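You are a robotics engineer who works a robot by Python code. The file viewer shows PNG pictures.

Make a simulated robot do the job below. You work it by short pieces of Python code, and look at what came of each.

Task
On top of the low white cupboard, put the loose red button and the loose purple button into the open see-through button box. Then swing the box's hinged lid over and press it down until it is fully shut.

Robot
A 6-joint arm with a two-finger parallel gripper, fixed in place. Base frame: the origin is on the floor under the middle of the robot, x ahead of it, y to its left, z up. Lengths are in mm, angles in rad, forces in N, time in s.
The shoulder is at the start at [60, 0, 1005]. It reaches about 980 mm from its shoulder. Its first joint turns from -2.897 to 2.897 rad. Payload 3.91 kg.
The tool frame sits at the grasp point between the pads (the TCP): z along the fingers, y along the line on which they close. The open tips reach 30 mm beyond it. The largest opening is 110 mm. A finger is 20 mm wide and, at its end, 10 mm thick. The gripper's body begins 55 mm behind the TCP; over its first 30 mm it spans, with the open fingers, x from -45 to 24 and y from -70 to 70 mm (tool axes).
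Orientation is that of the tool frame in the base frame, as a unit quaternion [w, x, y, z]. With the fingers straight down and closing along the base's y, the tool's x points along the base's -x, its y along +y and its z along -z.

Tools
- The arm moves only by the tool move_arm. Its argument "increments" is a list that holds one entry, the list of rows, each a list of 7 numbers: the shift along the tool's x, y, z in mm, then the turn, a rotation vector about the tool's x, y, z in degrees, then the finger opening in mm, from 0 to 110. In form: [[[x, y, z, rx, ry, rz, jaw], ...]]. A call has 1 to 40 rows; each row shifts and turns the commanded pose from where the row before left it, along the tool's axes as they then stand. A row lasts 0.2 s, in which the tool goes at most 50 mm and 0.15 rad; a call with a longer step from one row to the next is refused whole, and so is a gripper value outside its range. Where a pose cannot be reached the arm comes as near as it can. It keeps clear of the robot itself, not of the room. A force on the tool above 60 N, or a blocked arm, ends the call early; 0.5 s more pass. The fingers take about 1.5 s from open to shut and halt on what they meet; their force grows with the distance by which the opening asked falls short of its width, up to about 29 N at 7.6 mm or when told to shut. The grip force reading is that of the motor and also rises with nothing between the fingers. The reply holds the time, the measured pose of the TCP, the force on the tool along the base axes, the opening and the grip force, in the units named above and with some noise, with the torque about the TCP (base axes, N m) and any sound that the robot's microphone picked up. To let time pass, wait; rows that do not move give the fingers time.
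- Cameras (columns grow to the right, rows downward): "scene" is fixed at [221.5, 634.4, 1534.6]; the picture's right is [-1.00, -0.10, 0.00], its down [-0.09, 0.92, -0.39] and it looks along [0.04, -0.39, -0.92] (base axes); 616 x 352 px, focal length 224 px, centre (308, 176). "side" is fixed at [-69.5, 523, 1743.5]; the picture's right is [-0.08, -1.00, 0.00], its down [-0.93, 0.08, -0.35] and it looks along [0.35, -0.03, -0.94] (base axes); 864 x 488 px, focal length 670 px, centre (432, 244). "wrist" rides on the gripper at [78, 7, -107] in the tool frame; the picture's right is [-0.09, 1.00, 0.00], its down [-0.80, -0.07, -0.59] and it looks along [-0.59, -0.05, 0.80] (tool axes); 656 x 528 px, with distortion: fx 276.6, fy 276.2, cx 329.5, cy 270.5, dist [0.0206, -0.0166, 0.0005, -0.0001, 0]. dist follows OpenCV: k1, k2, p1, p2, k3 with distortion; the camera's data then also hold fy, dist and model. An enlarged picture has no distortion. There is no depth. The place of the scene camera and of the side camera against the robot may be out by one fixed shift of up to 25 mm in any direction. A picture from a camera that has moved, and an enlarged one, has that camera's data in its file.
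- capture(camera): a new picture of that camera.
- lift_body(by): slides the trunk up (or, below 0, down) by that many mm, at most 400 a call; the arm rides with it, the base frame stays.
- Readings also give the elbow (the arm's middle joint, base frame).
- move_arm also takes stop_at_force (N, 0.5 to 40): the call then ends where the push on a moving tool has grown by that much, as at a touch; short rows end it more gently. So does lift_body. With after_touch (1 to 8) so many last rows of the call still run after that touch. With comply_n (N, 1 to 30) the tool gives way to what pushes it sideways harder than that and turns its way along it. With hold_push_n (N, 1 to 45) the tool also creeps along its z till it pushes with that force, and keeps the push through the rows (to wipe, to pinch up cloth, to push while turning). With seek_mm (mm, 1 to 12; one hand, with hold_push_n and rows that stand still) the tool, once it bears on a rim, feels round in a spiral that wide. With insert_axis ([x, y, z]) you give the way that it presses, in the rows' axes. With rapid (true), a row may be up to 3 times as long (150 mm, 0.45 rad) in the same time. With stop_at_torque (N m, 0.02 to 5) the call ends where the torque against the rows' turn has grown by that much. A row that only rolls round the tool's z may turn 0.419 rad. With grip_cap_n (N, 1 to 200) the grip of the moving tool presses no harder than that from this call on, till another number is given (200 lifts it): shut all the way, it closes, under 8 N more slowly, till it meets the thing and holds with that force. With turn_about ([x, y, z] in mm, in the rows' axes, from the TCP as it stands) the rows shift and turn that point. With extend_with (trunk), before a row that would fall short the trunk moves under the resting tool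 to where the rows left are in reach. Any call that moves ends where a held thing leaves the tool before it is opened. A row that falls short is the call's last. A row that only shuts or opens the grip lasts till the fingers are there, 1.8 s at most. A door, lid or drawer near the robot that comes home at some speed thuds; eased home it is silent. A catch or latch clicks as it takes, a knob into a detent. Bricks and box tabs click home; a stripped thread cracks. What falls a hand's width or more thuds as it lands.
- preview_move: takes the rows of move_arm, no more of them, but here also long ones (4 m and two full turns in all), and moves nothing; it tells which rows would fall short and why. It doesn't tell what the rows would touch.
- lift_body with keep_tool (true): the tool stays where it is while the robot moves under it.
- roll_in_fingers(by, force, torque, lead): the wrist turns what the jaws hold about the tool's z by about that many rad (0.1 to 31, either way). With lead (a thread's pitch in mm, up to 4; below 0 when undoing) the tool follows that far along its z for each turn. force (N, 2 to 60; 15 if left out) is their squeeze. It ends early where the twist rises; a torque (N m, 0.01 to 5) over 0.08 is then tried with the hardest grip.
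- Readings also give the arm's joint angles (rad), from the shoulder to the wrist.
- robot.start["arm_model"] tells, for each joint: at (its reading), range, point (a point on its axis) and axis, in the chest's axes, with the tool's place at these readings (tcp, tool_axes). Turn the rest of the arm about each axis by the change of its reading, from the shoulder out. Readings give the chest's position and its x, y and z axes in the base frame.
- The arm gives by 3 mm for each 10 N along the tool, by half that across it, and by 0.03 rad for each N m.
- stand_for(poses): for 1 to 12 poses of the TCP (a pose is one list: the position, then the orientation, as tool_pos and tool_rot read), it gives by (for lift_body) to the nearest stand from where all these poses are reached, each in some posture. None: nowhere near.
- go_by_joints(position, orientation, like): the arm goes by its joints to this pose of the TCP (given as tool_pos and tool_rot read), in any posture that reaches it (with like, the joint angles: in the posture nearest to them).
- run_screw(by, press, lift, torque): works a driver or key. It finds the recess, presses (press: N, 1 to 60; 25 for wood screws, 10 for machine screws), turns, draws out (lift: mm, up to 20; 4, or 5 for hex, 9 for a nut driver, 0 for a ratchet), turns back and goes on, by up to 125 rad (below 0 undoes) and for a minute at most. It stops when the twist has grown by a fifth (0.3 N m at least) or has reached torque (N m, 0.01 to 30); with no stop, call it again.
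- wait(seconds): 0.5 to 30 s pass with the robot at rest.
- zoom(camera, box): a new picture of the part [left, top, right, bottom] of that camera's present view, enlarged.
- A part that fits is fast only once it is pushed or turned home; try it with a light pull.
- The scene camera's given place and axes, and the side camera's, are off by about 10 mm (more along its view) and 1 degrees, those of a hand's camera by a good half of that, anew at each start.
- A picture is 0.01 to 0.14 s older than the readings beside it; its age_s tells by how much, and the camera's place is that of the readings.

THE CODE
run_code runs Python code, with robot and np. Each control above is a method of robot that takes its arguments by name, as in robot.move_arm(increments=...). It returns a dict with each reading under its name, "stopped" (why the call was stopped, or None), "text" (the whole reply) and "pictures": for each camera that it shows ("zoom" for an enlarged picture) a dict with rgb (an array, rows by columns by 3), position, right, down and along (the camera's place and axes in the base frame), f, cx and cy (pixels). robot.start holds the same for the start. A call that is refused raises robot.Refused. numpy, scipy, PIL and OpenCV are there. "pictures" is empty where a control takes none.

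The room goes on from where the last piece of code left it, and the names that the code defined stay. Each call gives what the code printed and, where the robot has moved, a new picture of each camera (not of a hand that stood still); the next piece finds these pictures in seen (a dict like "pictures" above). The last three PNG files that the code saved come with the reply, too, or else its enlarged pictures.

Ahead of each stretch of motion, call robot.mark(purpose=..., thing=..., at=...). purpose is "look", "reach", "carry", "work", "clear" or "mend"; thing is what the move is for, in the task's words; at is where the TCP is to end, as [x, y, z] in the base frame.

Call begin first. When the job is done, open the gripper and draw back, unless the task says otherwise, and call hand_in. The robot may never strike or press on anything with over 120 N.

Request:
begin()

```text
The code runs in /workdir/runs/start0.
time: 0.0
tool_pos: [-124.0, 448.1, 1105.0]
tool_rot: [-0.001, 0.0, 1.0, 0.0]
wrist_force: [1.0, -0.9, -0.4]
torque: [0.03, -0.03, 0.01]
opening: 110.1
grasp_force: 0.1
joint angles: [-1.96, 0.209, 0.0, 1.676, 0.0, 1.257, 1.96]
elbow: [11.5, 111.7, 1387.7]
trunk travel left (down, up): [-430.0, 180.0]
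chest position: [-0.2, -0.4, 1004.6]
chest axes: [[1.0, -0.0001, 0.0001], [0.0001, 1.0, -0.0001], [-0.0001, 0.0001, 1.0]]
at 0 s; pictures: scene, wrist, side
```

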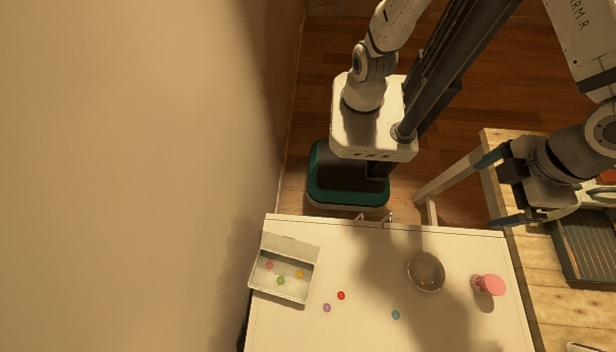

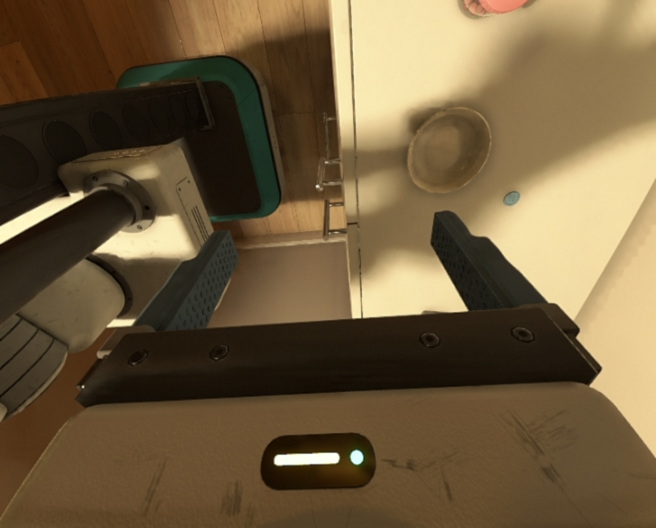

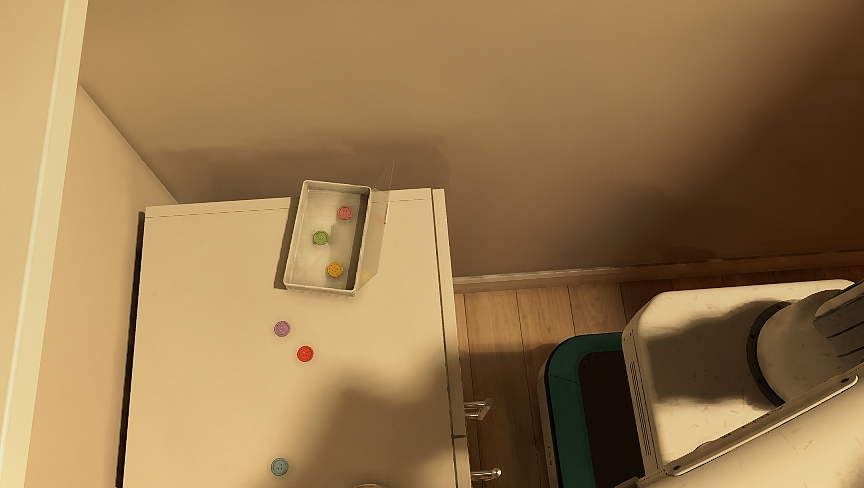

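```python
import json
from PIL import Image
st=robot.start
print({k:v for k,v in st.items() if k not in('pictures','text')})
for k,p in st['pictures'].items(): print(k,{a:b for a,b in p.items() if a!='rgb'})
z1=robot.zoom(camera='side',box=[255,150,425,320])['pictures']['zoom']
z2=robot.zoom(camera='scene',box=[235,220,355,325])['pictures']['zoom']
z3=robot.zoom(camera='side',box=[245,285,345,385])['pictures']['zoom']
for i,z in enumerate([z1,z2,z3]):
    print({a:b for a,b in z.items() if a!='rgb'}, z['rgb'].shape)
    Image.fromarray(z['rgb']).save(f'z{i}.png')
```

```text
{'stopped': None, 'time': 0.0, 'tool_pos': [-124.0, 448.1, 1105.0], 'tool_rot': [-0.001, 0.0, 1.0, 0.0], 'wrist_force': [1.0, -0.9, -0.4], 'torque': [0.03, -0.03, 0.01], 'opening': 110.1, 'grasp_force': 0.1, 'joint angles': [-1.96, 0.209, 0.0, 1.676, 0.0, 1.257, 1.96], 'elbow': [11.5, 111.7, 1387.7], 'trunk travel left (down, up)': [-430.0, 180.0], 'chest position': [-0.2, -0.4, 1004.6], 'chest axes': [[1.0, -0.0001, 0.0001], [0.0001, 1.0, -0.0001], [-0.0001, 0.0001, 1.0]], 'arm_model': {'at': [-1.96035, 0.20926, 0.0, 1.67569, 0.0, 1.25664, 1.96035], 'range': [[-2.86234, 2.86234], [-1.46608, 2.05949], [0.0, 0.0], [0.03491, 2.56563], [-2.86234, 2.86234], [-2.00713, 2.00713], [-3.00197, 3.00197]], 'point': [[60.1, -0.1, -159.9], [60.1, -0.1, 0.1], [50.7, 23.0, 117.5], [14.6, 111.0, 383.6], [-32.6, 225.9, 383.0], [-123.5, 447.3, 305.3], [-123.5, 447.3, 235.3]], 'axis': [[-0.0001, 0.0001, -1.0], [-0.9251, -0.3797, 0.0001], [0.0, 0.0, 0.0], [-0.9251, -0.3797, 0.0001], [-0.3612, 0.8799, -0.3089], [-0.9251, -0.3798, 0.0], [-0.0001, 0.0001, -1.0]], 'slides': [False, False, False, False, False, False, False], 'tcp': [-123.5, 447.3, 100.3], 'tool_axes': [[-1.0, 0.0, 0.0001], [0.0, 1.0, 0.0001], [-0.0001, 0.0001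, -1.0]]}}
scene {'position': array([ 221.5,  634.4, 1534.6]), 'right': array([-0.9951, -0.0984,  0.    ]), 'down': array([-0.0905,  0.916 , -0.3909]), 'along': array([ 0.0385, -0.389 , -0.9204]), 'f': 224.3, 'cx': 308.0, 'cy': 176.0, 'age_s': 0.086}
wrist {'position': array([-202.2,  455.3, 1211.7]), 'right': array([ 8.750e-02,  9.962e-01, -1.000e-04]), 'down': array([ 0.8009, -0.0703,  0.5947]), 'along': array([ 0.5924, -0.0521, -0.8039]), 'f': 276.6, 'cx': 329.5, 'cy': 270.5, 'fy': 276.2, 'dist': array([ 0.0206, -0.0166,  0.0005, -0.0001,  0.    ]), 'model': 'radial', 'age_s': 0.075}
side {'position': array([ -69.5,  523. , 1743.5]), 'right': array([-0.0841, -0.9965,  0.    ]), 'down': array([-0.9324,  0.0787, -0.3528]), 'along': array([ 0.3515, -0.0297, -0.9357]), 'f': 670.4, 'cx': 432.0, 'cy': 244.0, 'age_s': 0.083}
{'position': array([ -69.5,  523. , 1743.5]), 'right': array([-0.0841, -0.9965,  0.    ]), 'down': array([-0.9324,  0.0787, -0.3528]), 'along': array([ 0.3515, -0.0297, -0.9357]), 'f': 1924.4, 'cx': 696.1, 'cy': 269.8, 'age_s': 0.083} (488, 864, 3)
{'position': array([ 221.5,  634.4, 1534.6]), 'right': array([-0.9951, -0.0984,  0.    ]), 'down': array([-0.0905,  0.916 , -0.3909]), 'along': array([ 0.0385, -0.389 , -0.9204]), 'f': 752.1, 'cx': 351.6, 'cy': -147.5, 'age_s': 0.086} (352, 616, 3)
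{'position': array([ -69.5,  523. , 1743.5]), 'right': array([-0.0841, -0.9965,  0.    ]), 'down': array([-0.9324,  0.0787, -0.3528]), 'along': array([ 0.3515, -0.0297, -0.9357]), 'f': 3271.5, 'cx': 1100.6, 'cy': -200.1, 'age_s': 0.083} (488, 864, 3)
at 0 s; pictures: z0.png, z1.png, z2.png
```

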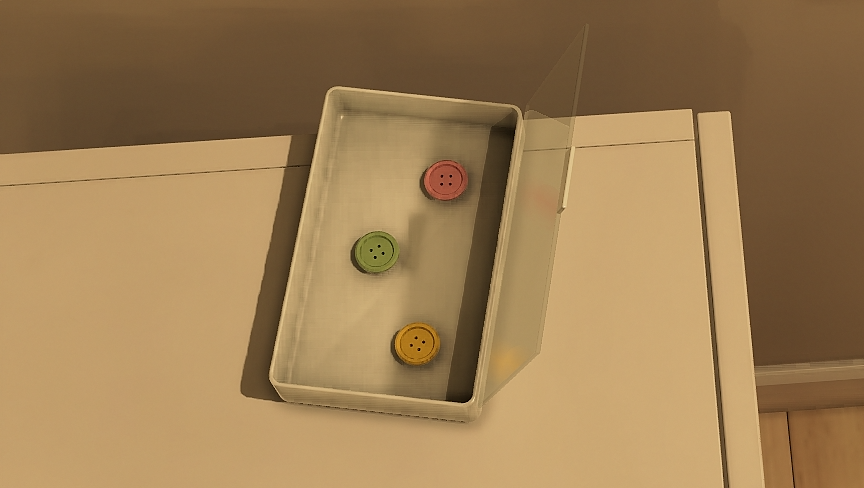

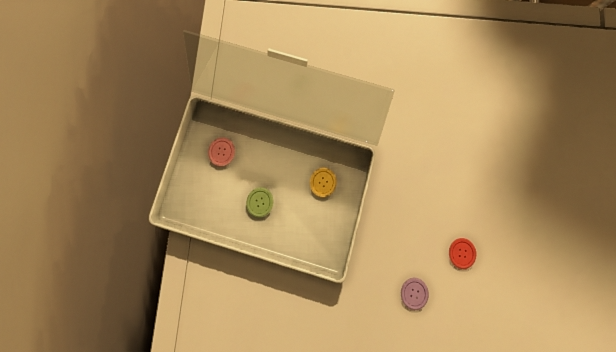

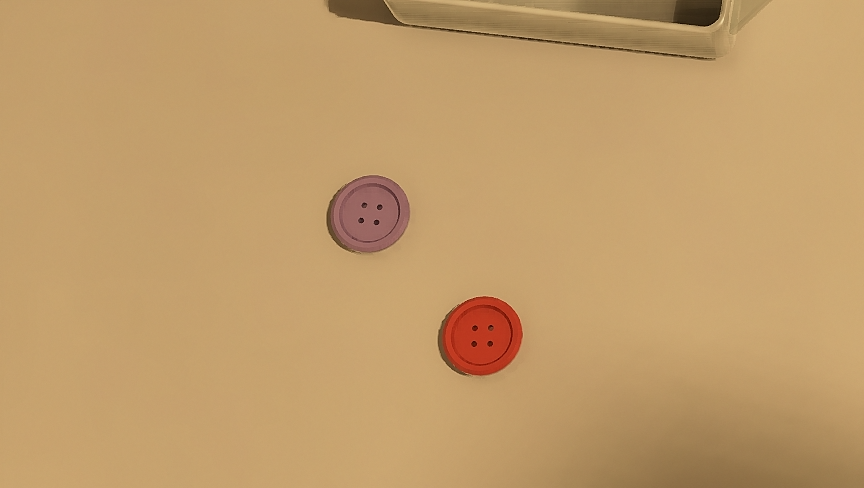

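```python
import cv2
from scipy.spatial.transform import Rotation as Rot
np.set_printoptions(precision=2,suppress=True)
def ray(p,uv):
    u,v=uv
    if 'dist' in p and p.get('dist') is not None:
        K=np.array([[p['f'],0,p['cx']],[0,p.get('fy',p['f']),p['cy']],[0,0,1]])
        x,y=cv2.undistortPoints(np.array([[[u,v]]],float),K,np.array(p['dist'],float))[0,0]
    else:
        x=(u-p['cx'])/p['f'];y=(v-p['cy'])/p['f']
    d=np.array(p['right'])*x+np.array(p['down'])*y+np.array(p['along'])
    return np.array(p['position'],float),d/np.linalg.norm(d)
def tri(*obs):
    A=np.zeros((3,3));b=np.zeros(3);rs=[ray(p,uv) for p,uv in obs]
    for o,d in rs:
        M=np.eye(3)-np.outer(d,d);A+=M;b+=M@o
    X=np.linalg.solve(A,b)
    return X,[round(float(np.linalg.norm(np.cross(X-o,d))),1) for o,d in rs]
def onz(p,uv,z):
    o,d=ray(p,uv);return o+d*(z-o[2])/d[2]
def proj(p,X):
    X=np.array(X,float)-p['position'];x=X@p['right']/(X@p['along']);y=X@p['down']/(X@p['along'])
    if p.get('dist') is not None:
        k1,k2,p1,p2,k3=p['dist'];r2=x*x+y*y;k=1+k1*r2+k2*r2*r2
        x,y=x*k+2*p1*x*y+p2*(r2+2*x*x),y*k+p1*(r2+2*y*y)+2*p2*x*y
    return np.array([x*p['f']+p['cx'],y*p.get('fy',p['f'])+p['cy']])
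P={'A':((328,86),(149,222)),'B':((523,106),(192,96)),'C':((476,405),(376,149)),'D':((269,380),(345,283)),'L1':((588,23),(183,31)),'L2':((540,352),(394,90)),'T1':((573,147),(268,51)),'T2':((563,211),(307,62)),
'pink':((446,180),(221,152)),'green':((377,251),(259,202)),'yel':((417,343),(323,182))}
for k,(a,b) in P.items(): print(k,*tri((z1,a),(z2,b)))
print('red',*tri((z3,(483,335)),(z2,(462,253))))
print('pur',*tri((z3,(371,213)),(z2,(415,293))))
S=st['pictures']
print('blue',*tri((S['side'],(279.5,466)),(S['scene'],(395.5,314.5))))
print('blue',*tri((S['side'],(279.5,466)),(S['wrist'],(511.5,198.5))))
print('blue',*tri((S['scene'],(395.5,314.5)),(S['wrist'],(511.5,198.5))))
```

```text
A [388.3  683.45 835.21] [6.3, 6.3]
B [373.28 581.39 823.91] [4.9, 4.9]
C [204.17 610.58 849.47] [4.3, 4.3]
D [220.22 708.52 865.68] [5.6, 5.6]
L1 [369.06 540.71 919.12] [3.2, 3.2]
L2 [196.68 571.82 944.84] [3.3, 3.3]
T1 [296.15 551.71 937.59] [3.5, 3.5]
T2 [264.61 557.65 939.1 ] [3.0, 3.0]
pink [341.6  625.17 808.28] [4.7, 4.7]
green [300.35 661.36 818.98] [5.0, 5.0]
yel [246.72 640.91 825.16] [4.1, 4.1]
red [126.02 683.13 835.48] [3.6, 3.6]
pur [162.95 714.48 837.66] [4.4, 4.4]
blue [-17.29 714.25 849.17] [1.7, 1.7]
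blue [-13.04 722.11 799.49] [1.3, 1.3]
blue [-24.06 714.13 819.97] [6.3, 6.3]
at 0 s; pictures: none, as the robot has not moved
```

```python
def Z(cam,box): return robot.zoom(camera=cam,box=[int(b) for b in box])['pictures']['zoom']
def save(p,n): Image.fromarray(p['rgb']).save(n+'.png')
w0=Z('wrist',[456,154,566,242]); save(w0,'w0')
s_bl=Z('side',[210,407,354,488]); save(s_bl,'sbl')
c_bl=Z('scene',[310,275,413,334]); save(c_bl,'cbl')
for uv in [(455,291),(700,278),(860,268)]: print('wall foot',onz(S['side'],uv,0))
for uv in [(146,207),(431,188),(444,188),(123,487)]: print('top',onz(S['side'],uv,825))
print({a:b for a,b in w0.items() if a!='rgb'})
```

```text
wall foot [444.68 417.04   0.  ]
wall foot [ 425.24 -252.35   -0.  ]
wall foot [ 416.65 -696.06    0.  ]
top [370.43 915.04 825.  ]
top [365.83 487.74 825.  ]
top [364.17 468.16 825.  ]
top [-24.34 918.64 825.  ]
{'position': array([-202.2,  455.3, 1211.7]), 'right': array([ 0.09,  1.  , -0.  ]), 'down': array([ 0.8 , -0.07,  0.59]), 'along': array([ 0.59, -0.05, -0.8 ]), 'f': 1655.4, 'cx': -753.5, 'cy': 696.7, 'age_s': 0.075}
at 0 s; pictures: w0.png, sbl.png, cbl.png
```

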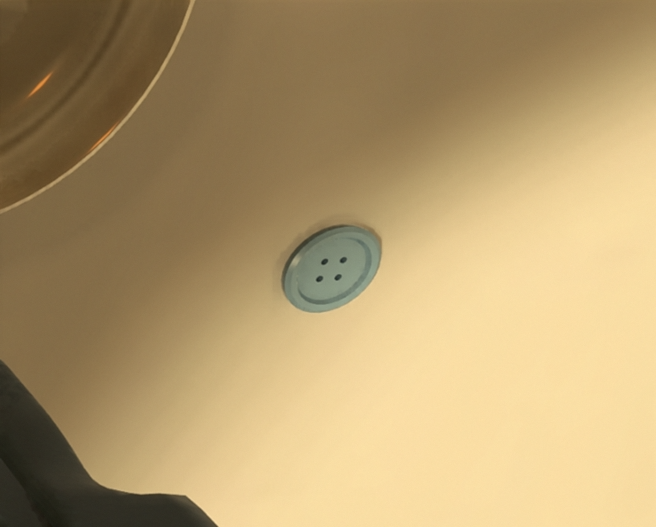

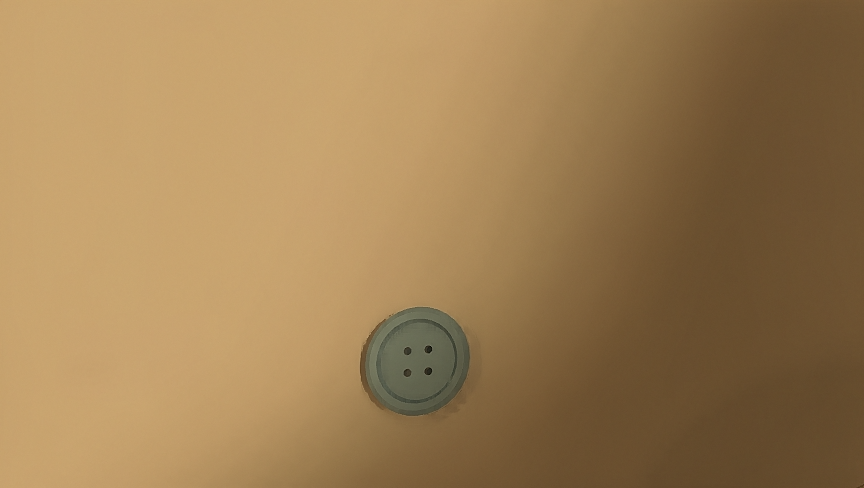

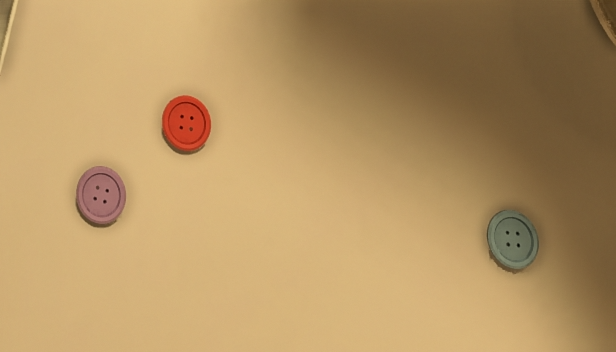

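```python
s_a=Z('side',[270,152,414,233]); save(s_a,'sa')
s_b=Z('side',[265,225,409,306]); save(s_b,'sb')
c_a=Z('scene',[235,225,338,310]); save(c_a,'ca')
```

```text
at 0 s; pictures: sa.png, sb.png, ca.png
```

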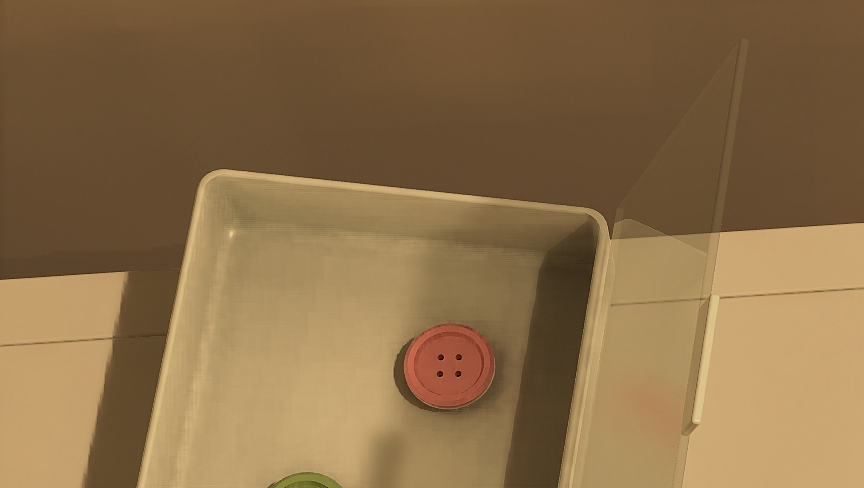

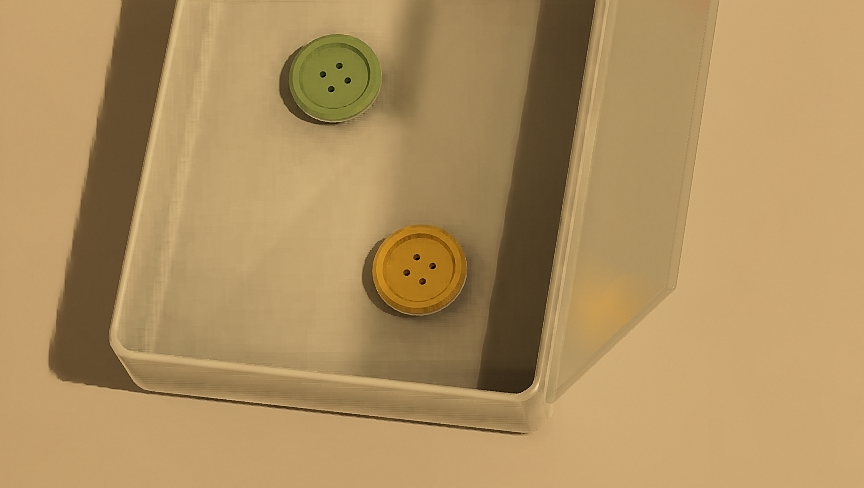

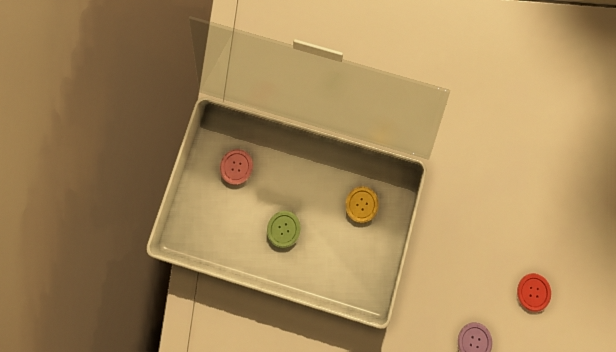

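```python
from scipy.optimize import least_squares
OBS=[('side',z3,'red',(482.5,335.5)),('side',z3,'pur',(370.5,213.7)),('side',s_bl,'blue',(418,361)),('wrist',w0,'blue',(331.3,269.3)),
('scene',c_bl,'red',(186.5,123)),('scene',c_bl,'pur',(101,194.7)),('scene',c_bl,'blue',(513,239)),
('side',s_a,'pink',(449.5,365.5)),('side',s_b,'green',(335.3,77.3)),('side',s_b,'yel',(419.7,269.3)),
('scene',c_a,'pink',(236.5,166.5)),('scene',c_a,'green',(283.5,229)),('scene',c_a,'yel',(362,204)),
('side',s_a,'L1',(745,39)),('side',s_b,'L2',(674,288)),('scene',c_a,'L1',(189,17.5)),('scene',c_a,'L2',(449.5,90.5))]
def corr(p,c):
    q=dict(p);Rm=np.array([p['right'],p['down'],p['along']]).T
    R2=Rm@Rot.from_rotvec(c[3:]).as_matrix()
    q['position']=np.array(p['position'])+Rm@c[:3];q['right'],q['down'],q['along']=R2.T
    return q
EXTRA=[]
def bundle(verbose=True):
    global CC,PT
    names=sorted({o[2] for o in OBS})
    x0=np.concatenate([np.zeros(18)]+[tri(*[(o[1],o[3]) for o in OBS if o[2]==n])[0] for n in names])
    def un(x): return {'side':x[:6],'scene':x[6:12],'wrist':x[12:18]},{n:x[18+3*i:21+3*i] for i,n in enumerate(names)}
    def res(x):
        C,X=un(x);r=[]
        for cam,p,n,uv in OBS:
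            q=corr(p,C[cam]);d=(X[n]-q['position'])@q['along']
            sig=np.hypot(1.0,(0.7 if cam=='wrist' else 0.3)*p['f']/d)
            r+=list((proj(q,X[n])-uv)/sig)
        for cam,s in (('side',1),('scene',1),('wrist',.5)):
            r+=list(C[cam][:3]/(np.array([10,10,14])*s*(0.7 if cam=='wrist' else 1)))+list(C[cam][3:]/(0.014*s))
        z=lambda n:X[n][2]
        r+=[(z('red')-z('pur'))/.3,(z('red')-z('blue'))/.3,(z('pink')-z('green'))/.3,(z('pink')-z('yel'))/.3,(z('pink')-z('red')-2)/1,(z('L1')-z('L2'))/.5]
        for f in EXTRA: r+=list(f(C,X))
        return np.array(r)
    s=least_squares(res,x0,x_scale=np.array(([1]*3+[.002]*3)*3+[1]*(3*len(names))))
    CC,PT=un(s.x);sd=np.sqrt(np.diag(np.linalg.inv(s.jac.T@s.jac)));_,SD=un(sd)
    if verbose:
        print('cost',2*s.cost,len(s.fun))
        for k,c in CC.items(): print(k,c[:3],np.degrees(c[3:]))
        for n in names: print(n,PT[n],SD[n])
    return s
s=bundle()
def Rq(q): return Rot.from_quat([q[1],q[2],q[3],q[0]])
R0=Rq([0,0,1,0])
def Rd(yaw): return Rot.from_euler('z',yaw,degrees=True)*R0
last=st
def pose(): return np.array(last['tool_pos'],float),Rq(last['tool_rot'])
def rows_from(path,start=None):
    p,R=start or pose();rows=[]
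    for P_,R_,j in path:
        P_=np.array(P_,float)
        rows.append([float(v) for v in list(R.inv().apply(P_-p))+list((R.inv()*R_).as_rotvec(degrees=True))+[j]]);p,R=P_,R_
    return rows
def line(p0,Ra,p1,Rb,j,n,ease=True):
    out=[];p0=np.array(p0,float);p1=np.array(p1,float);rv=(Ra.inv()*Rb).as_rotvec()
    for i in range(1,n+1):
        t=i/n
        if ease: t=t*t*(3-2*t)
        out.append((p0+(p1-p0)*t,Ra*Rot.from_rotvec(rv*t),j))
    return out
def bez(ctrl,Ra,Rb,j,n):
    ctrl=np.array(ctrl,float);ts=np.linspace(0,1,400)
    def B(t):
        c=ctrl.copy()
        while len(c)>1:c=c[:-1]*(1-t)+c[1:]*t
        return c[0]
    pts=np.array([B(t) for t in ts]);L=np.r_[0,np.cumsum(np.linalg.norm(np.diff(pts,axis=0),axis=1))]
    rv=(Ra.inv()*Rb).as_rotvec();out=[]
    for i in range(1,n+1):
        t=i/n;t=t*t*(3-2*t)
        out.append((np.array([np.interp(t*L[-1],L,pts[:,k]) for k in range(3)]),Ra*Rot.from_rotvec(rv*t),j))
    return out
def go(path,start=None,**kw):
    global last
    last=robot.move_arm(increments=[rows_from(path,start)],**kw);print(last['text']);return last
p,R=pose()
path=bez([p,[20,600,1090],[PT['red'][0],PT['red'][1],1040],[PT['red'][0],PT['red'][1],945]],R,Rd(-10),42,16)
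print(robot.preview_move(increments=[rows_from(path)])['text'])
```

```text
cost 5.1433446229044 58
side [ 1.    2.14 -7.6 ] [ 0.31  0.08 -0.96]
scene [-3.73 -2.91 16.34] [0.02 0.21 0.66]
wrist [ 0.75  0.13 -0.91] [-0.    0.1   0.03]
L1 [363.14 537.92 939.36] [12.22  7.01 12.79]
L2 [200.44 567.27 939.41] [ 9.09  6.78 12.78]
blue [-18.95 713.53 815.85] [ 6.64  9.1  14.48]
green [302.46 655.78 817.99] [11.65  8.5  14.51]
pink [340.74 619.1  817.99] [12.35  8.15 14.51]
pur [167.72 712.05 815.84] [ 9.24  9.09 14.48]
red [129.65 679.59 815.85] [ 8.56  8.57 14.48]
yel [250.56 635.67 818.01] [10.61  8.13 14.51]
every row is in reach
at 0 s; pictures: scene, wrist, side
```

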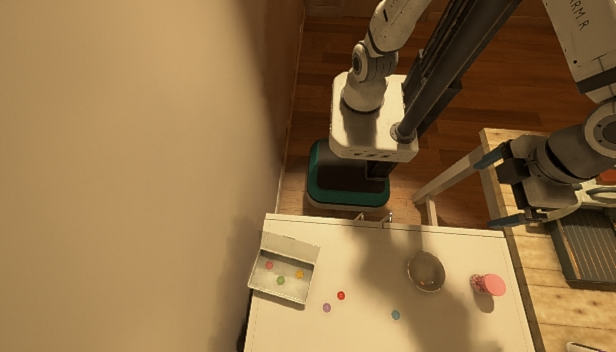

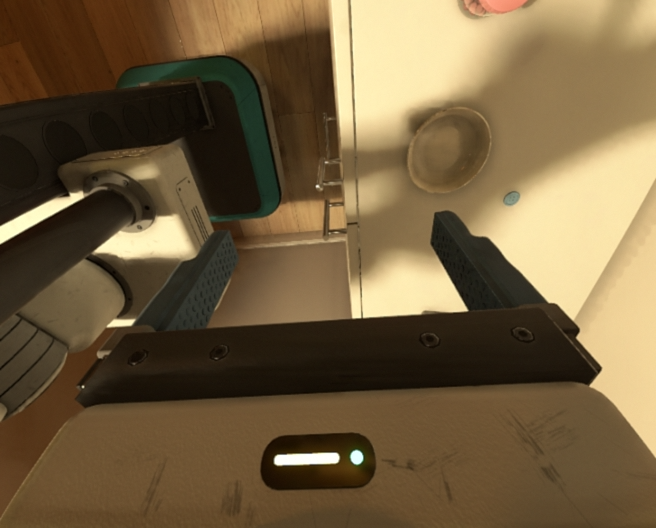

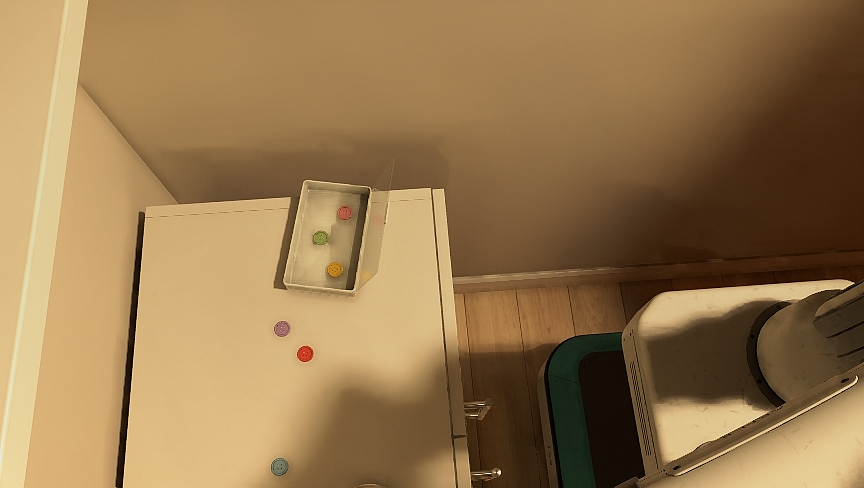

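```python
robot.mark(purpose='reach',thing='loose red button',at=[130,680,945])
go(path)
W1=robot.capture(camera='wrist')['pictures']['wrist']
print({n:proj(W1,PT[n]) for n in PT})
```

```text
time: 3.9
tool_pos: [131.8, 679.3, 946.6]
tool_rot: [0.003, 0.088, 0.996, -0.001]
wrist_force: [0.3, -0.2, -0.5]
torque: [0.02, 0.01, 0.0]
opening: 42.6
grasp_force: 0.2
joint angles: [-1.468, 0.84, 0.0, 1.084, -0.005, 1.218, 1.648]
elbow: [94.9, 321.3, 1244.3]
joints allow a turn about the tool's z of: [1.222, -4.538]
trunk travel left (down, up): [-430.0, 180.0]
chest position: [-0.1, -0.5, 1004.6]
chest axes: [[1.0, 0.0, 0.0], [0.0, 1.0, 0.0], [0.0, 0.0, 1.0]]
{'L1': array([257.79, 464.24]), 'L2': array([201.39, 374.1 ]), 'blue': array([ 317.35, -103.58]), 'green': array([347.63, 320.1 ]), 'pink': array([327.07, 344.57]), 'pur': array([374.46, 208.59]), 'red': array([329.21, 177.64]), 'yel': array([319.82, 292.45])}
at 4 s; pictures: scene, wrist, side
```

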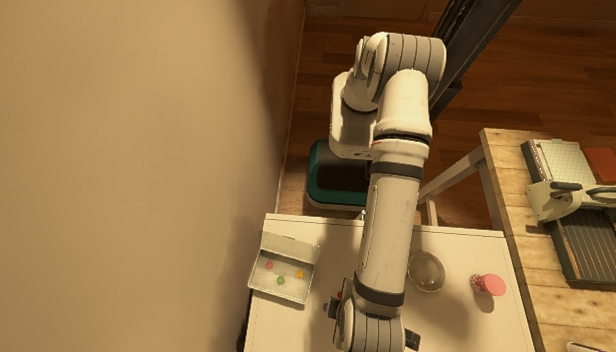

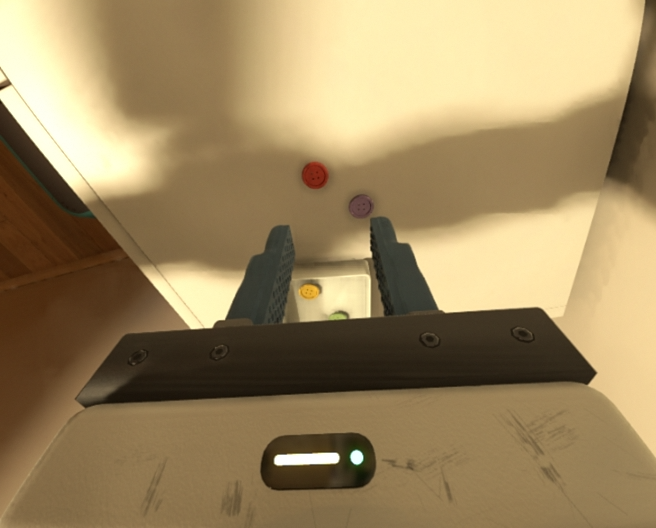

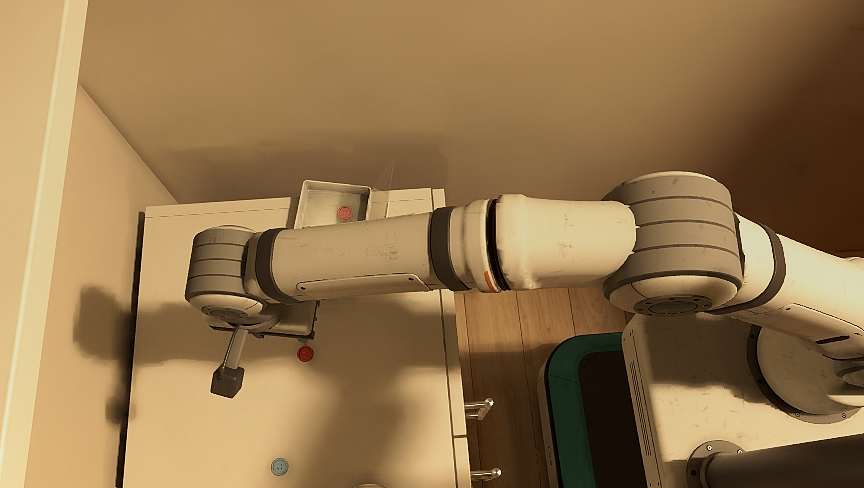

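```python
w1a=Z('wrist',[262,150,402,262]); save(w1a,'w1a')
w1b=Z('wrist',[275,240,385,328]); save(w1b,'w1b')
print({a:b for a,b in w1a.items() if a!='rgb'})
r=robot.capture(camera='wrist');print(r['text'])
p,R=pose()
for y in(-21.3,21.3):
    for x in(-10,10): print(x,y,proj(w1a,p+R.apply([x,y,30])))
for y in(-55,55):
    for x in(-10,10): print(x,y,proj(S['wrist'],np.array(st['tool_pos'])+R0.apply([x,y,30])))
im=Image.fromarray(S['wrist']['rgb']).crop((190,180,490,300)).resize((1500,600),Image.BICUBIC);im.save('f0.png')
```

```text
{'position': array([  54.7,  700.4, 1052.5]), 'right': array([ 0.26,  0.96, -0.  ]), 'down': array([ 0.77, -0.21,  0.6 ]), 'along': array([ 0.58, -0.16, -0.8 ]), 'f': 1297.9, 'cx': 316.1, 'cy': 566.1, 'age_s': 0.082}
taken
-10 -21.3 [154.69 506.17]
10 -21.3 [126.91 364.65]
-10 21.3 [493.2  480.73]
10 21.3 [491.71 335.07]
-10 -55 [238.61 260.  ]
10 -55 [228.37 230.29]
-10 55 [425.6  246.22]
10 55 [430.08 214.24]
at 4 s; pictures: w1a.png, w1b.png, f0.png
```

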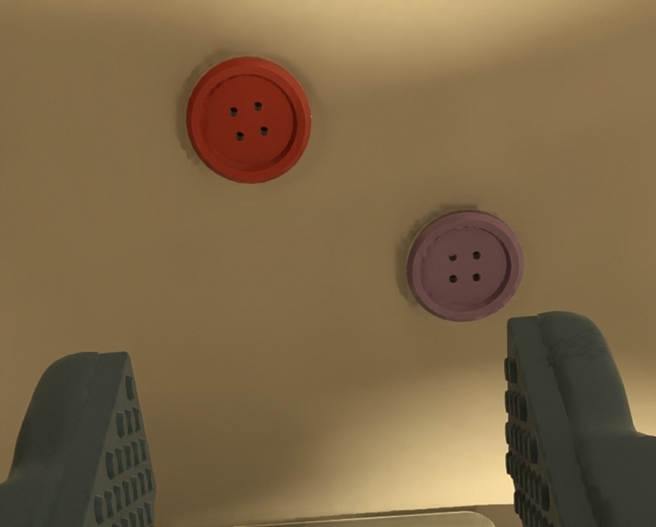

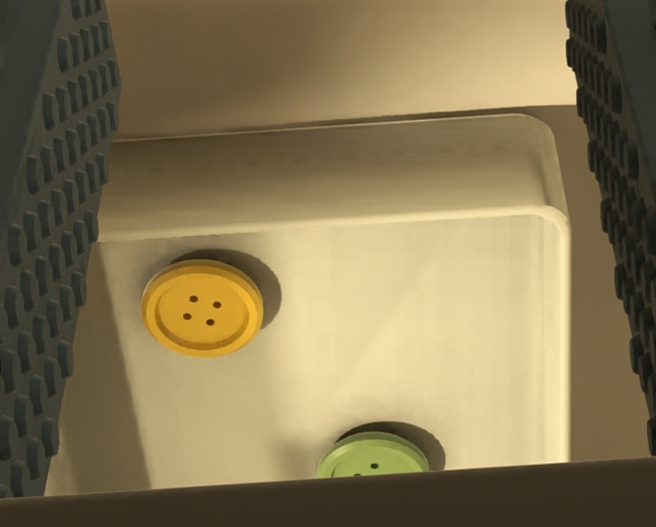

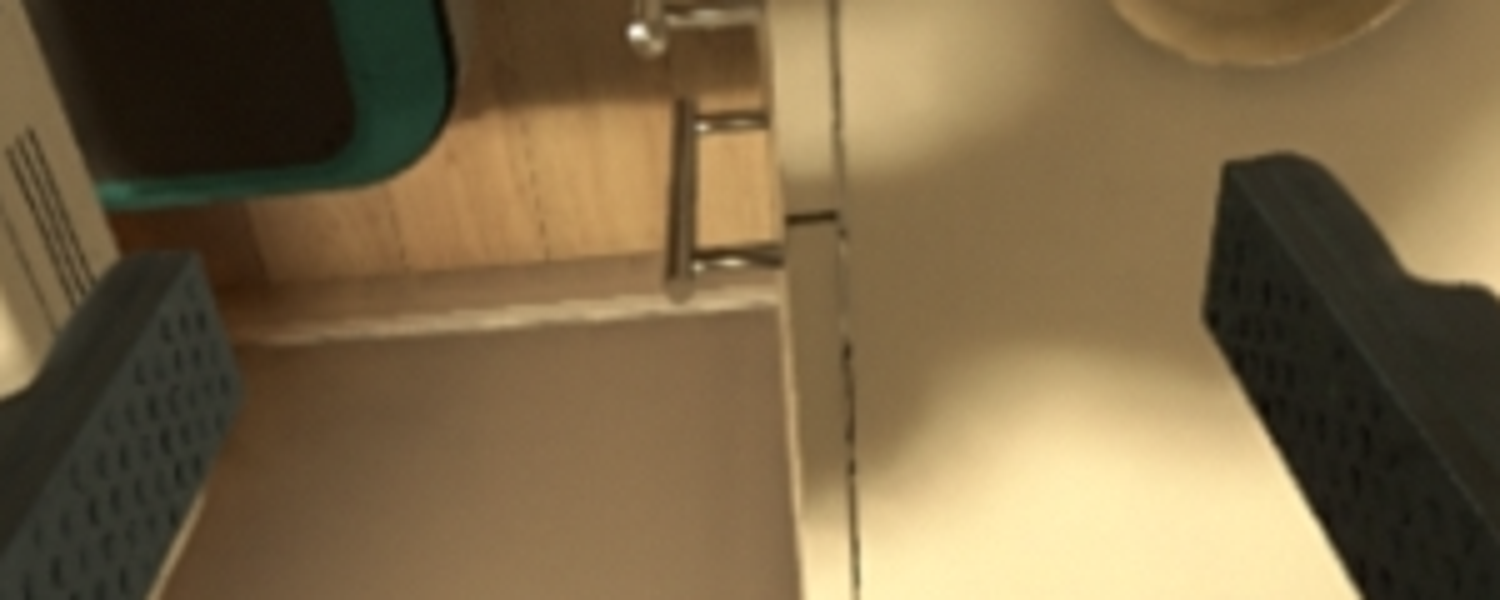

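```python
OBS+=[('wrist',w1a,'red',(249,121)),('wrist',w1a,'pur',(465,267)),('wrist',w1b,'yel',(202,310.7))]
p1,R1=pose();p0=np.array(st['tool_pos']);R00=Rq(st['tool_rot'])
FT=[(w1a,p1+R1.apply([10,-21.9,30]),(127,352)),(w1a,p1+R1.apply([-10,-21.9,30]),(156,492)),(w1a,p1+R1.apply([10,21.9,30]),(508,319)),
(S['wrist'],p0+R00.apply([10,-55.6,30]),(228.4,230.4)),(S['wrist'],p0+R00.apply([-10,-55.6,30]),(239,259.5)),(S['wrist'],p0+R00.apply([10,55.6,30]),(435,212.4)),(S['wrist'],p0+R00.apply([-10,55.6,30]),(430.8,243.8))]
def fing(C,X):
    return np.concatenate([(proj(corr(p,C['wrist']),P_)-uv)/(0.5*p['f']/150) for p,P_,uv in FT])
EXTRA[:]=[fing]
s=bundle();print(fing(CC,PT))
q=corr(w1a,CC['wrist']);z=PT['red'][2]
print(np.linalg.norm(onz(q,(187,120),z)-onz(q,(311,120),z)),np.linalg.norm(onz(q,(407,266),z)-onz(q,(523,266),z)))
```

```text
cost 23.374232718026366 78
side [1.85 4.58 8.04] [ 0.03  0.5  -0.82]
scene [ 2.99 -4.4  29.75] [0.28 0.62 0.81]
wrist [-0.44  0.78  1.93] [-0.01 -0.28  0.13]
L1 [349.59 529.8  944.99] [2.88 2.22 4.76]
L2 [191.94 559.08 945.04] [1.6  1.6  4.74]
blue [-21.18 701.75 824.54] [1.39 1.39 2.92]
green [290.76 643.89 826.4 ] [2.05 1.28 2.9 ]
pink [327.76 608.09 826.41] [2.29 1.6  2.89]
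pur [160.14 699.15 824.49] [1.31 0.76 2.94]
red [123.14 667.94 824.51] [1.07 0.85 2.92]
yel [240.31 624.67 826.4 ] [1.66 1.16 2.88]
[ 0.51  0.92  0.43  1.76  0.26  1.11 -0.2  -1.96 -0.27 -0.89 -0.12 -1.1
 -0.73  0.22]
21.540258290331607 21.57035662985251
at 4 s; pictures: none, as the robot has not moved
```

```python
robot.mark(purpose='reach',thing='loose red button',at=[123,668,875])
p,R=pose()
go(bez([p,[123,668,915],[123,668,875]],R,Rd(-10),38,6))
def zoom_at(cam,X,w=110,P=None):
    P=P or robot.capture(camera=cam)['pictures'][cam]
    u,v=proj(corr(P,CC[cam]),X);h=w*P['rgb'].shape[0]/P['rgb'].shape[1]
    return Z(cam,[u-w/2,v-h/2,u+w/2,v+h/2])
w2=zoom_at('wrist',PT['red'],130);save(w2,'w2')
print(proj(corr(w2,CC['wrist']),PT['red']),w2['position'])
```

```text
time: 5.5
tool_pos: [123.2, 668.5, 873.8]
tool_rot: [-0.002, 0.089, 0.996, 0.002]
wrist_force: [-0.4, -0.1, -0.9]
torque: [0.02, 0.01, 0.0]
opening: 37.3
grasp_force: 0.0
joint angles: [-1.477, 0.876, 0.0, 1.222, 0.007, 1.04, 1.649]
elbow: [91.6, 329.0, 1230.9]
joints allow a turn about the tool's z of: [1.222, -4.538]
trunk travel left (down, up): [-430.0, 180.0]
chest position: [-0.1, -0.4, 1004.6]
chest axes: [[1.0, 0.0, 0.0], [0.0, 1.0, -0.0001], [0.0, 0.0001, 1.0]]
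[331.44 266.76] [ 48.7 688.  979.3]
at 5 s; pictures: scene, wrist, side, w2.png
```

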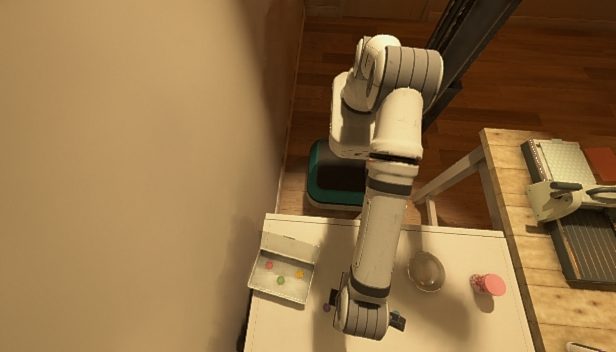

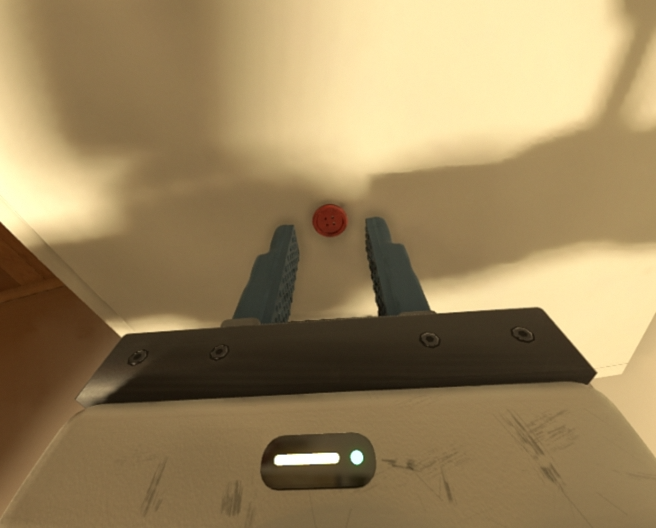

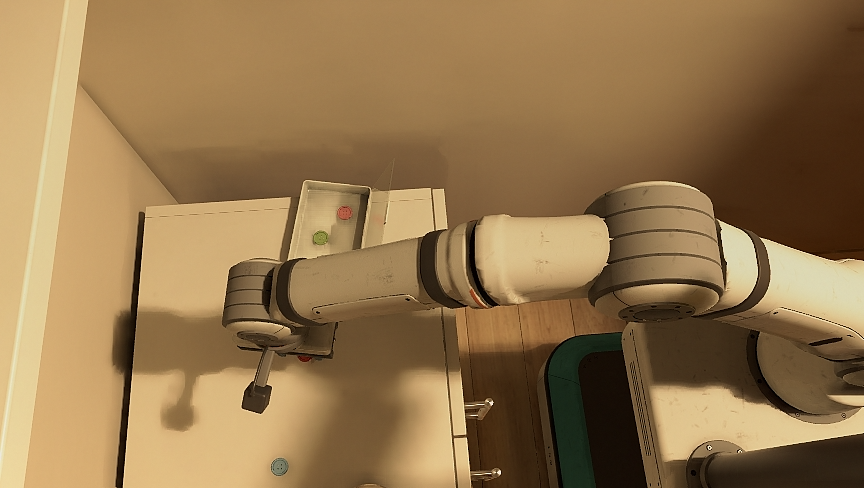

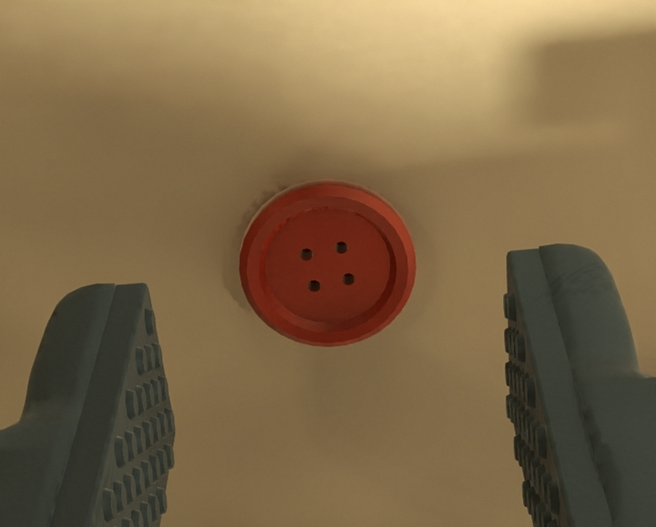

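```python
OBS+=[('wrist',w2,'red',(327.7,266.8))]
bundle(False);print(PT['red'])
tx,ty=PT['red'][:2]
robot.mark(purpose='reach',thing='loose red button',at=[tx,ty,852])
zs=[869,864.5,860.5,857.5,855.5,854,853,852,851,850,849,848,847,846,845]
go([([tx,ty,z],Rd(-10),38) for z in zs],stop_at_force=3)
w3=zoom_at('wrist',PT['red'],130);save(w3,'w3')
```

```text
[123.15 667.7  824.31]
time: 8.6
tool_pos: [121.4, 668.5, 851.2]
tool_rot: [-0.002, 0.085, 0.996, -0.002]
wrist_force: [0.3, -0.9, 0.5]
torque: [0.03, -0.02, 0.03]
opening: 37.5
grasp_force: 0.1
joint angles: [-1.478, 0.908, 0.0, 1.23, 0.003, 1.009, 1.644]
elbow: [92.6, 334.0, 1222.1]
joints allow a turn about the tool's z of: [1.222, -4.538]
trunk travel left (down, up): [-430.0, 180.0]
chest position: [-0.1, -0.5, 1004.6]
chest axes: [[1.0, 0.0, 0.0], [0.0, 1.0, 0.0], [0.0, 0.0, 1.0]]
stopped in row 13: the force on the tool changed by as much as was asked; the commanded pose now lies on the row's line, as far along as the tool got
at 9 s; pictures: scene, wrist, side, w3.png
```

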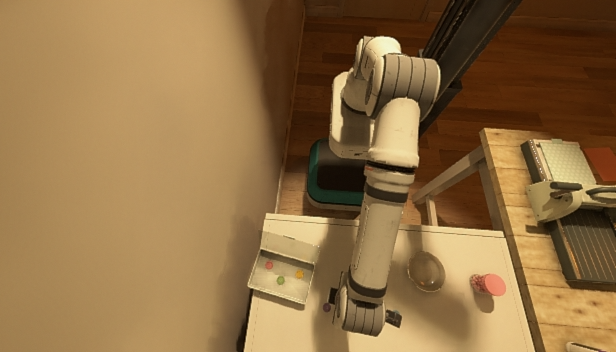

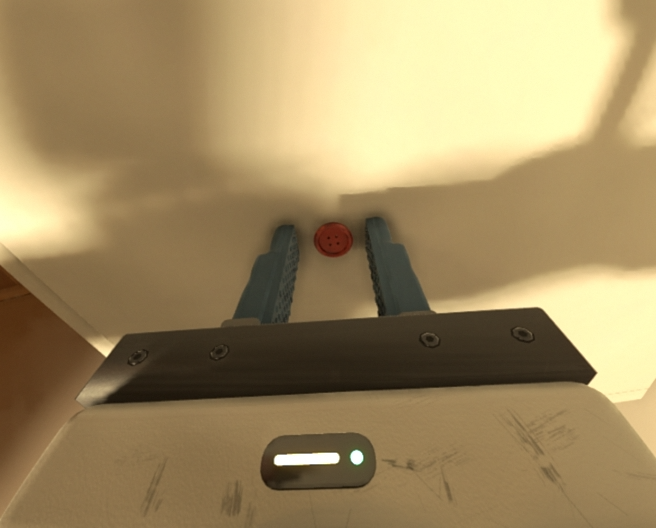

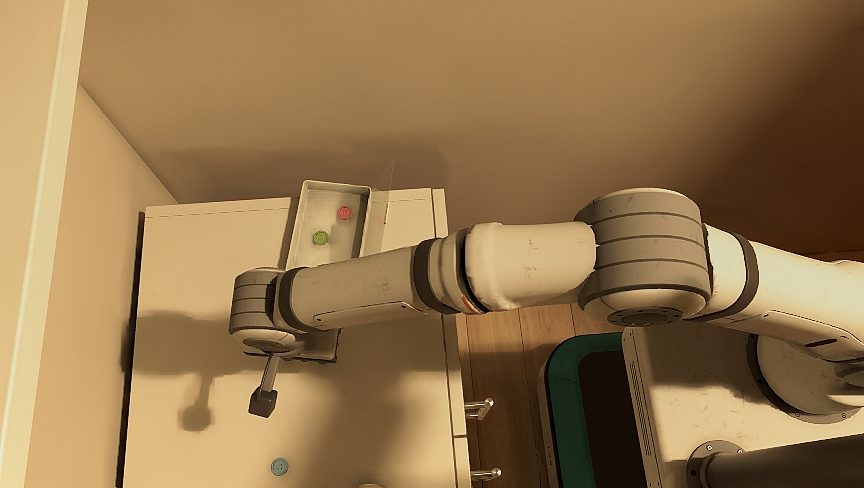

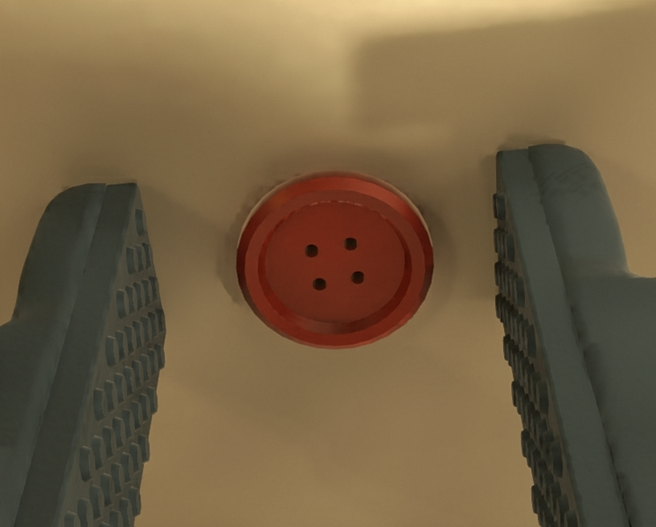

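```python
robot.mark(purpose='reach',thing='loose red button',at=last['tool_pos'])
last=robot.move_arm(increments=[[[0,0,0,0,0,0,0]]],grip_cap_n=12);print(last['text'])
OBS+=[('wrist',w3,'red',(334.8,264))]
EXTRA[:]=[fing,lambda C,X:[(X['red'][2]-824)/1.0]]
bundle()
w4=zoom_at('wrist',PT['red'],130);save(w4,'w4')
cs=lambda p:corr(p,CC['side']);cc=lambda p:corr(p,CC['scene']);cw=lambda p:corr(p,CC['wrist'])
print('A',*tri((cs(s_a),(202,168)),(cc(c_a),(145,255))))
print('B',*tri((cs(s_a),(612,211)),(cc(c_a),(200,96))))
print('C',*tri((cs(s_b),(541,405)),(cc(c_a),(427,160))))
print('D',*tri((cs(s_b),(106,356)),(cc(c_a),(388,330))),*tri((cs(s_b),(106,356)),(cc(c_a),(388,330)),(cw(w1b),(571,204))))
print('T1',*tri((cs(s_a),(715,295)),(cc(c_a),(294,41))))
print('T2',*tri((cs(s_a),(697,423)),(cc(c_a),(343,54))))
```

```text
time: 10.1
tool_pos: [121.4, 668.3, 851.2]
tool_rot: [-0.001, 0.085, 0.996, -0.001]
wrist_force: [0.4, -0.5, 1.4]
mean force: [0.29, 0.02, 0.64]
torque: [0.0, -0.01, -0.01]
opening: 20.5
grasp_force: 10.8
joint angles: [-1.478, 0.906, 0.0, 1.232, 0.003, 1.005, 1.646]
elbow: [92.6, 334.0, 1222.1]
joints allow a turn about the tool's z of: [1.222, -4.538]
trunk travel left (down, up): [-430.0, 180.0]
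chest position: [-0.1, -0.4, 1004.6]
chest axes: [[1.0, 0.0, 0.0], [0.0, 1.0, -0.0001], [0.0, 0.0001, 1.0]]
cost 23.7903210681198 83
side [2.   4.59 7.54] [ 0.04  0.51 -0.82]
scene [ 2.9  -4.59 29.55] [0.29 0.62 0.82]
wrist [-0.32  0.89  1.96] [ 0.03 -0.32  0.12]
L1 [349.88 529.51 944.67] [2.44 1.57 4.39]
L2 [192.06 558.85 944.72] [1.36 1.15 4.37]
blue [-21.25 701.66 824.06] [1.15 1.04 0.95]
green [291.   643.71 825.94] [1.36 0.91 1.26]
pink [328.05 607.87 825.94] [1.59 1.09 1.22]
pur [160.26 699.06 824.01] [0.8  0.56 0.96]
red [123.2  667.79 824.03] [0.64 0.47 0.91]
yel [240.5  624.47 825.93] [1.08 0.7  1.24]
A [375.3  664.83 846.91] [0.3, 0.3]
B [356.09 565.64 848.42] [0.5, 0.5]
C [199.03 594.57 846.35] [0.7, 0.7]
D [216.75 694.1  848.73] [0.0, 0.0] [216.81 694.14 847.82] [0.3, 0.1, 0.2]
T1 [284.8  539.18 952.52] [0.2, 0.2]
T2 [255.34 544.38 953.26] [0.1, 0.1]
at 10 s; pictures: scene, wrist, side, w4.png
```

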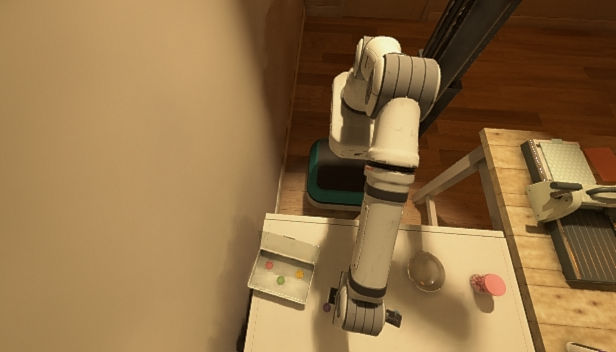

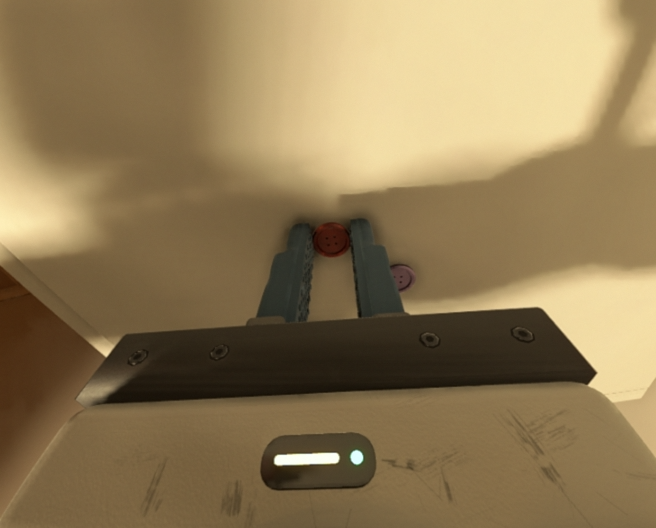

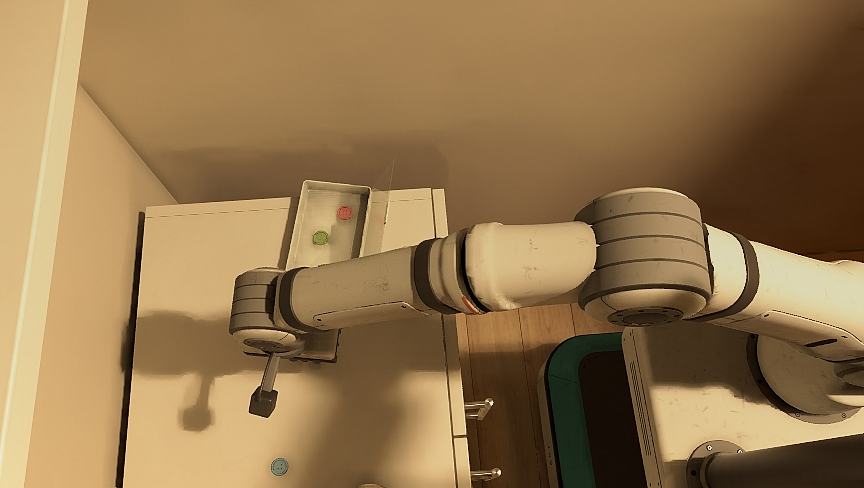

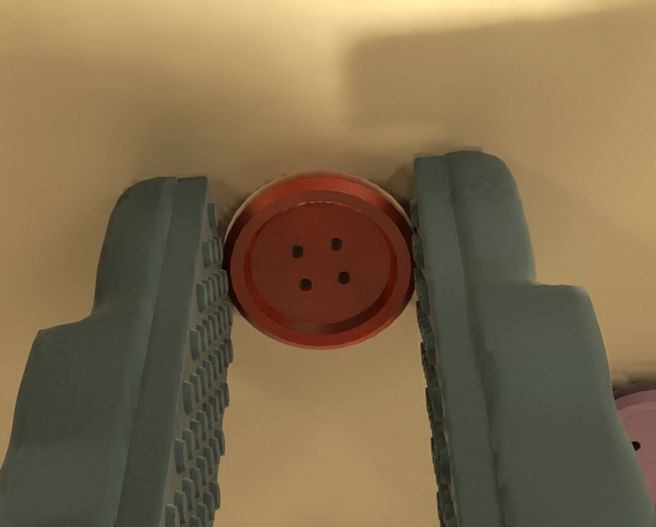

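```python
ang=np.radians(-10.5);U=np.array([np.cos(ang),np.sin(ang),0]);V=np.array([-np.sin(ang),np.cos(ang),0]);O=np.array([198.5,594.8,0])
def B(u,v,z): return O+U*u+V*v+np.array([0,0,z])
def toB(X): X=np.array(X)-O;return np.array([X@U,X@V,X[2]])
print({n:toB(PT[n]) for n in PT})
for uv in [(455,291),(700,278)]: print('wall foot',onz(cs(S['side']),uv,0))
p,R=pose();T=B(53,63,858)
up=lambda X,z:np.array([X[0],X[1],z])
path=bez([p,up(p,900),up(p,925),up(T,925),up(T,915),T],R,Rd(-10.5),0,14)
for a in path: print(toB(a[0]))
```

```text
{'L1': array([160.74, -36.61, 944.67]), 'L2': array([  0.22, -36.52, 944.72]), 'blue': array([-235.54,   65.03,  824.06]), 'green': array([ 82.04,  64.95, 825.94]), 'pink': array([124.99,  36.46, 825.94]), 'pur': array([-56.6 ,  95.54, 824.01]), 'red': array([-87.34,  58.05, 824.03]), 'yel': array([ 35.89,  36.83, 825.93])}
wall foot [441.   397.52   0.  ]
wall foot [ 431.03 -273.24    0.  ]
[-89.2   58.22 854.41]
[-89.01  58.23 863.39]
[-87.17  58.29 877.03]
[-79.28  58.55 892.63]
[-62.91  59.1  904.75]
[-41.68  59.82 911.88]
[-18.53  60.6  915.1 ]
[  4.85  61.38 914.84]
[ 26.79  62.12 910.4 ]
[ 44.01  62.7  899.65]
[ 51.45  62.95 883.89]
[ 52.87  63.   870.19]
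[ 53.    63.   861.21]
[ 53.  63. 858.]
at 10 s; pictures: none, as the robot has not moved
```

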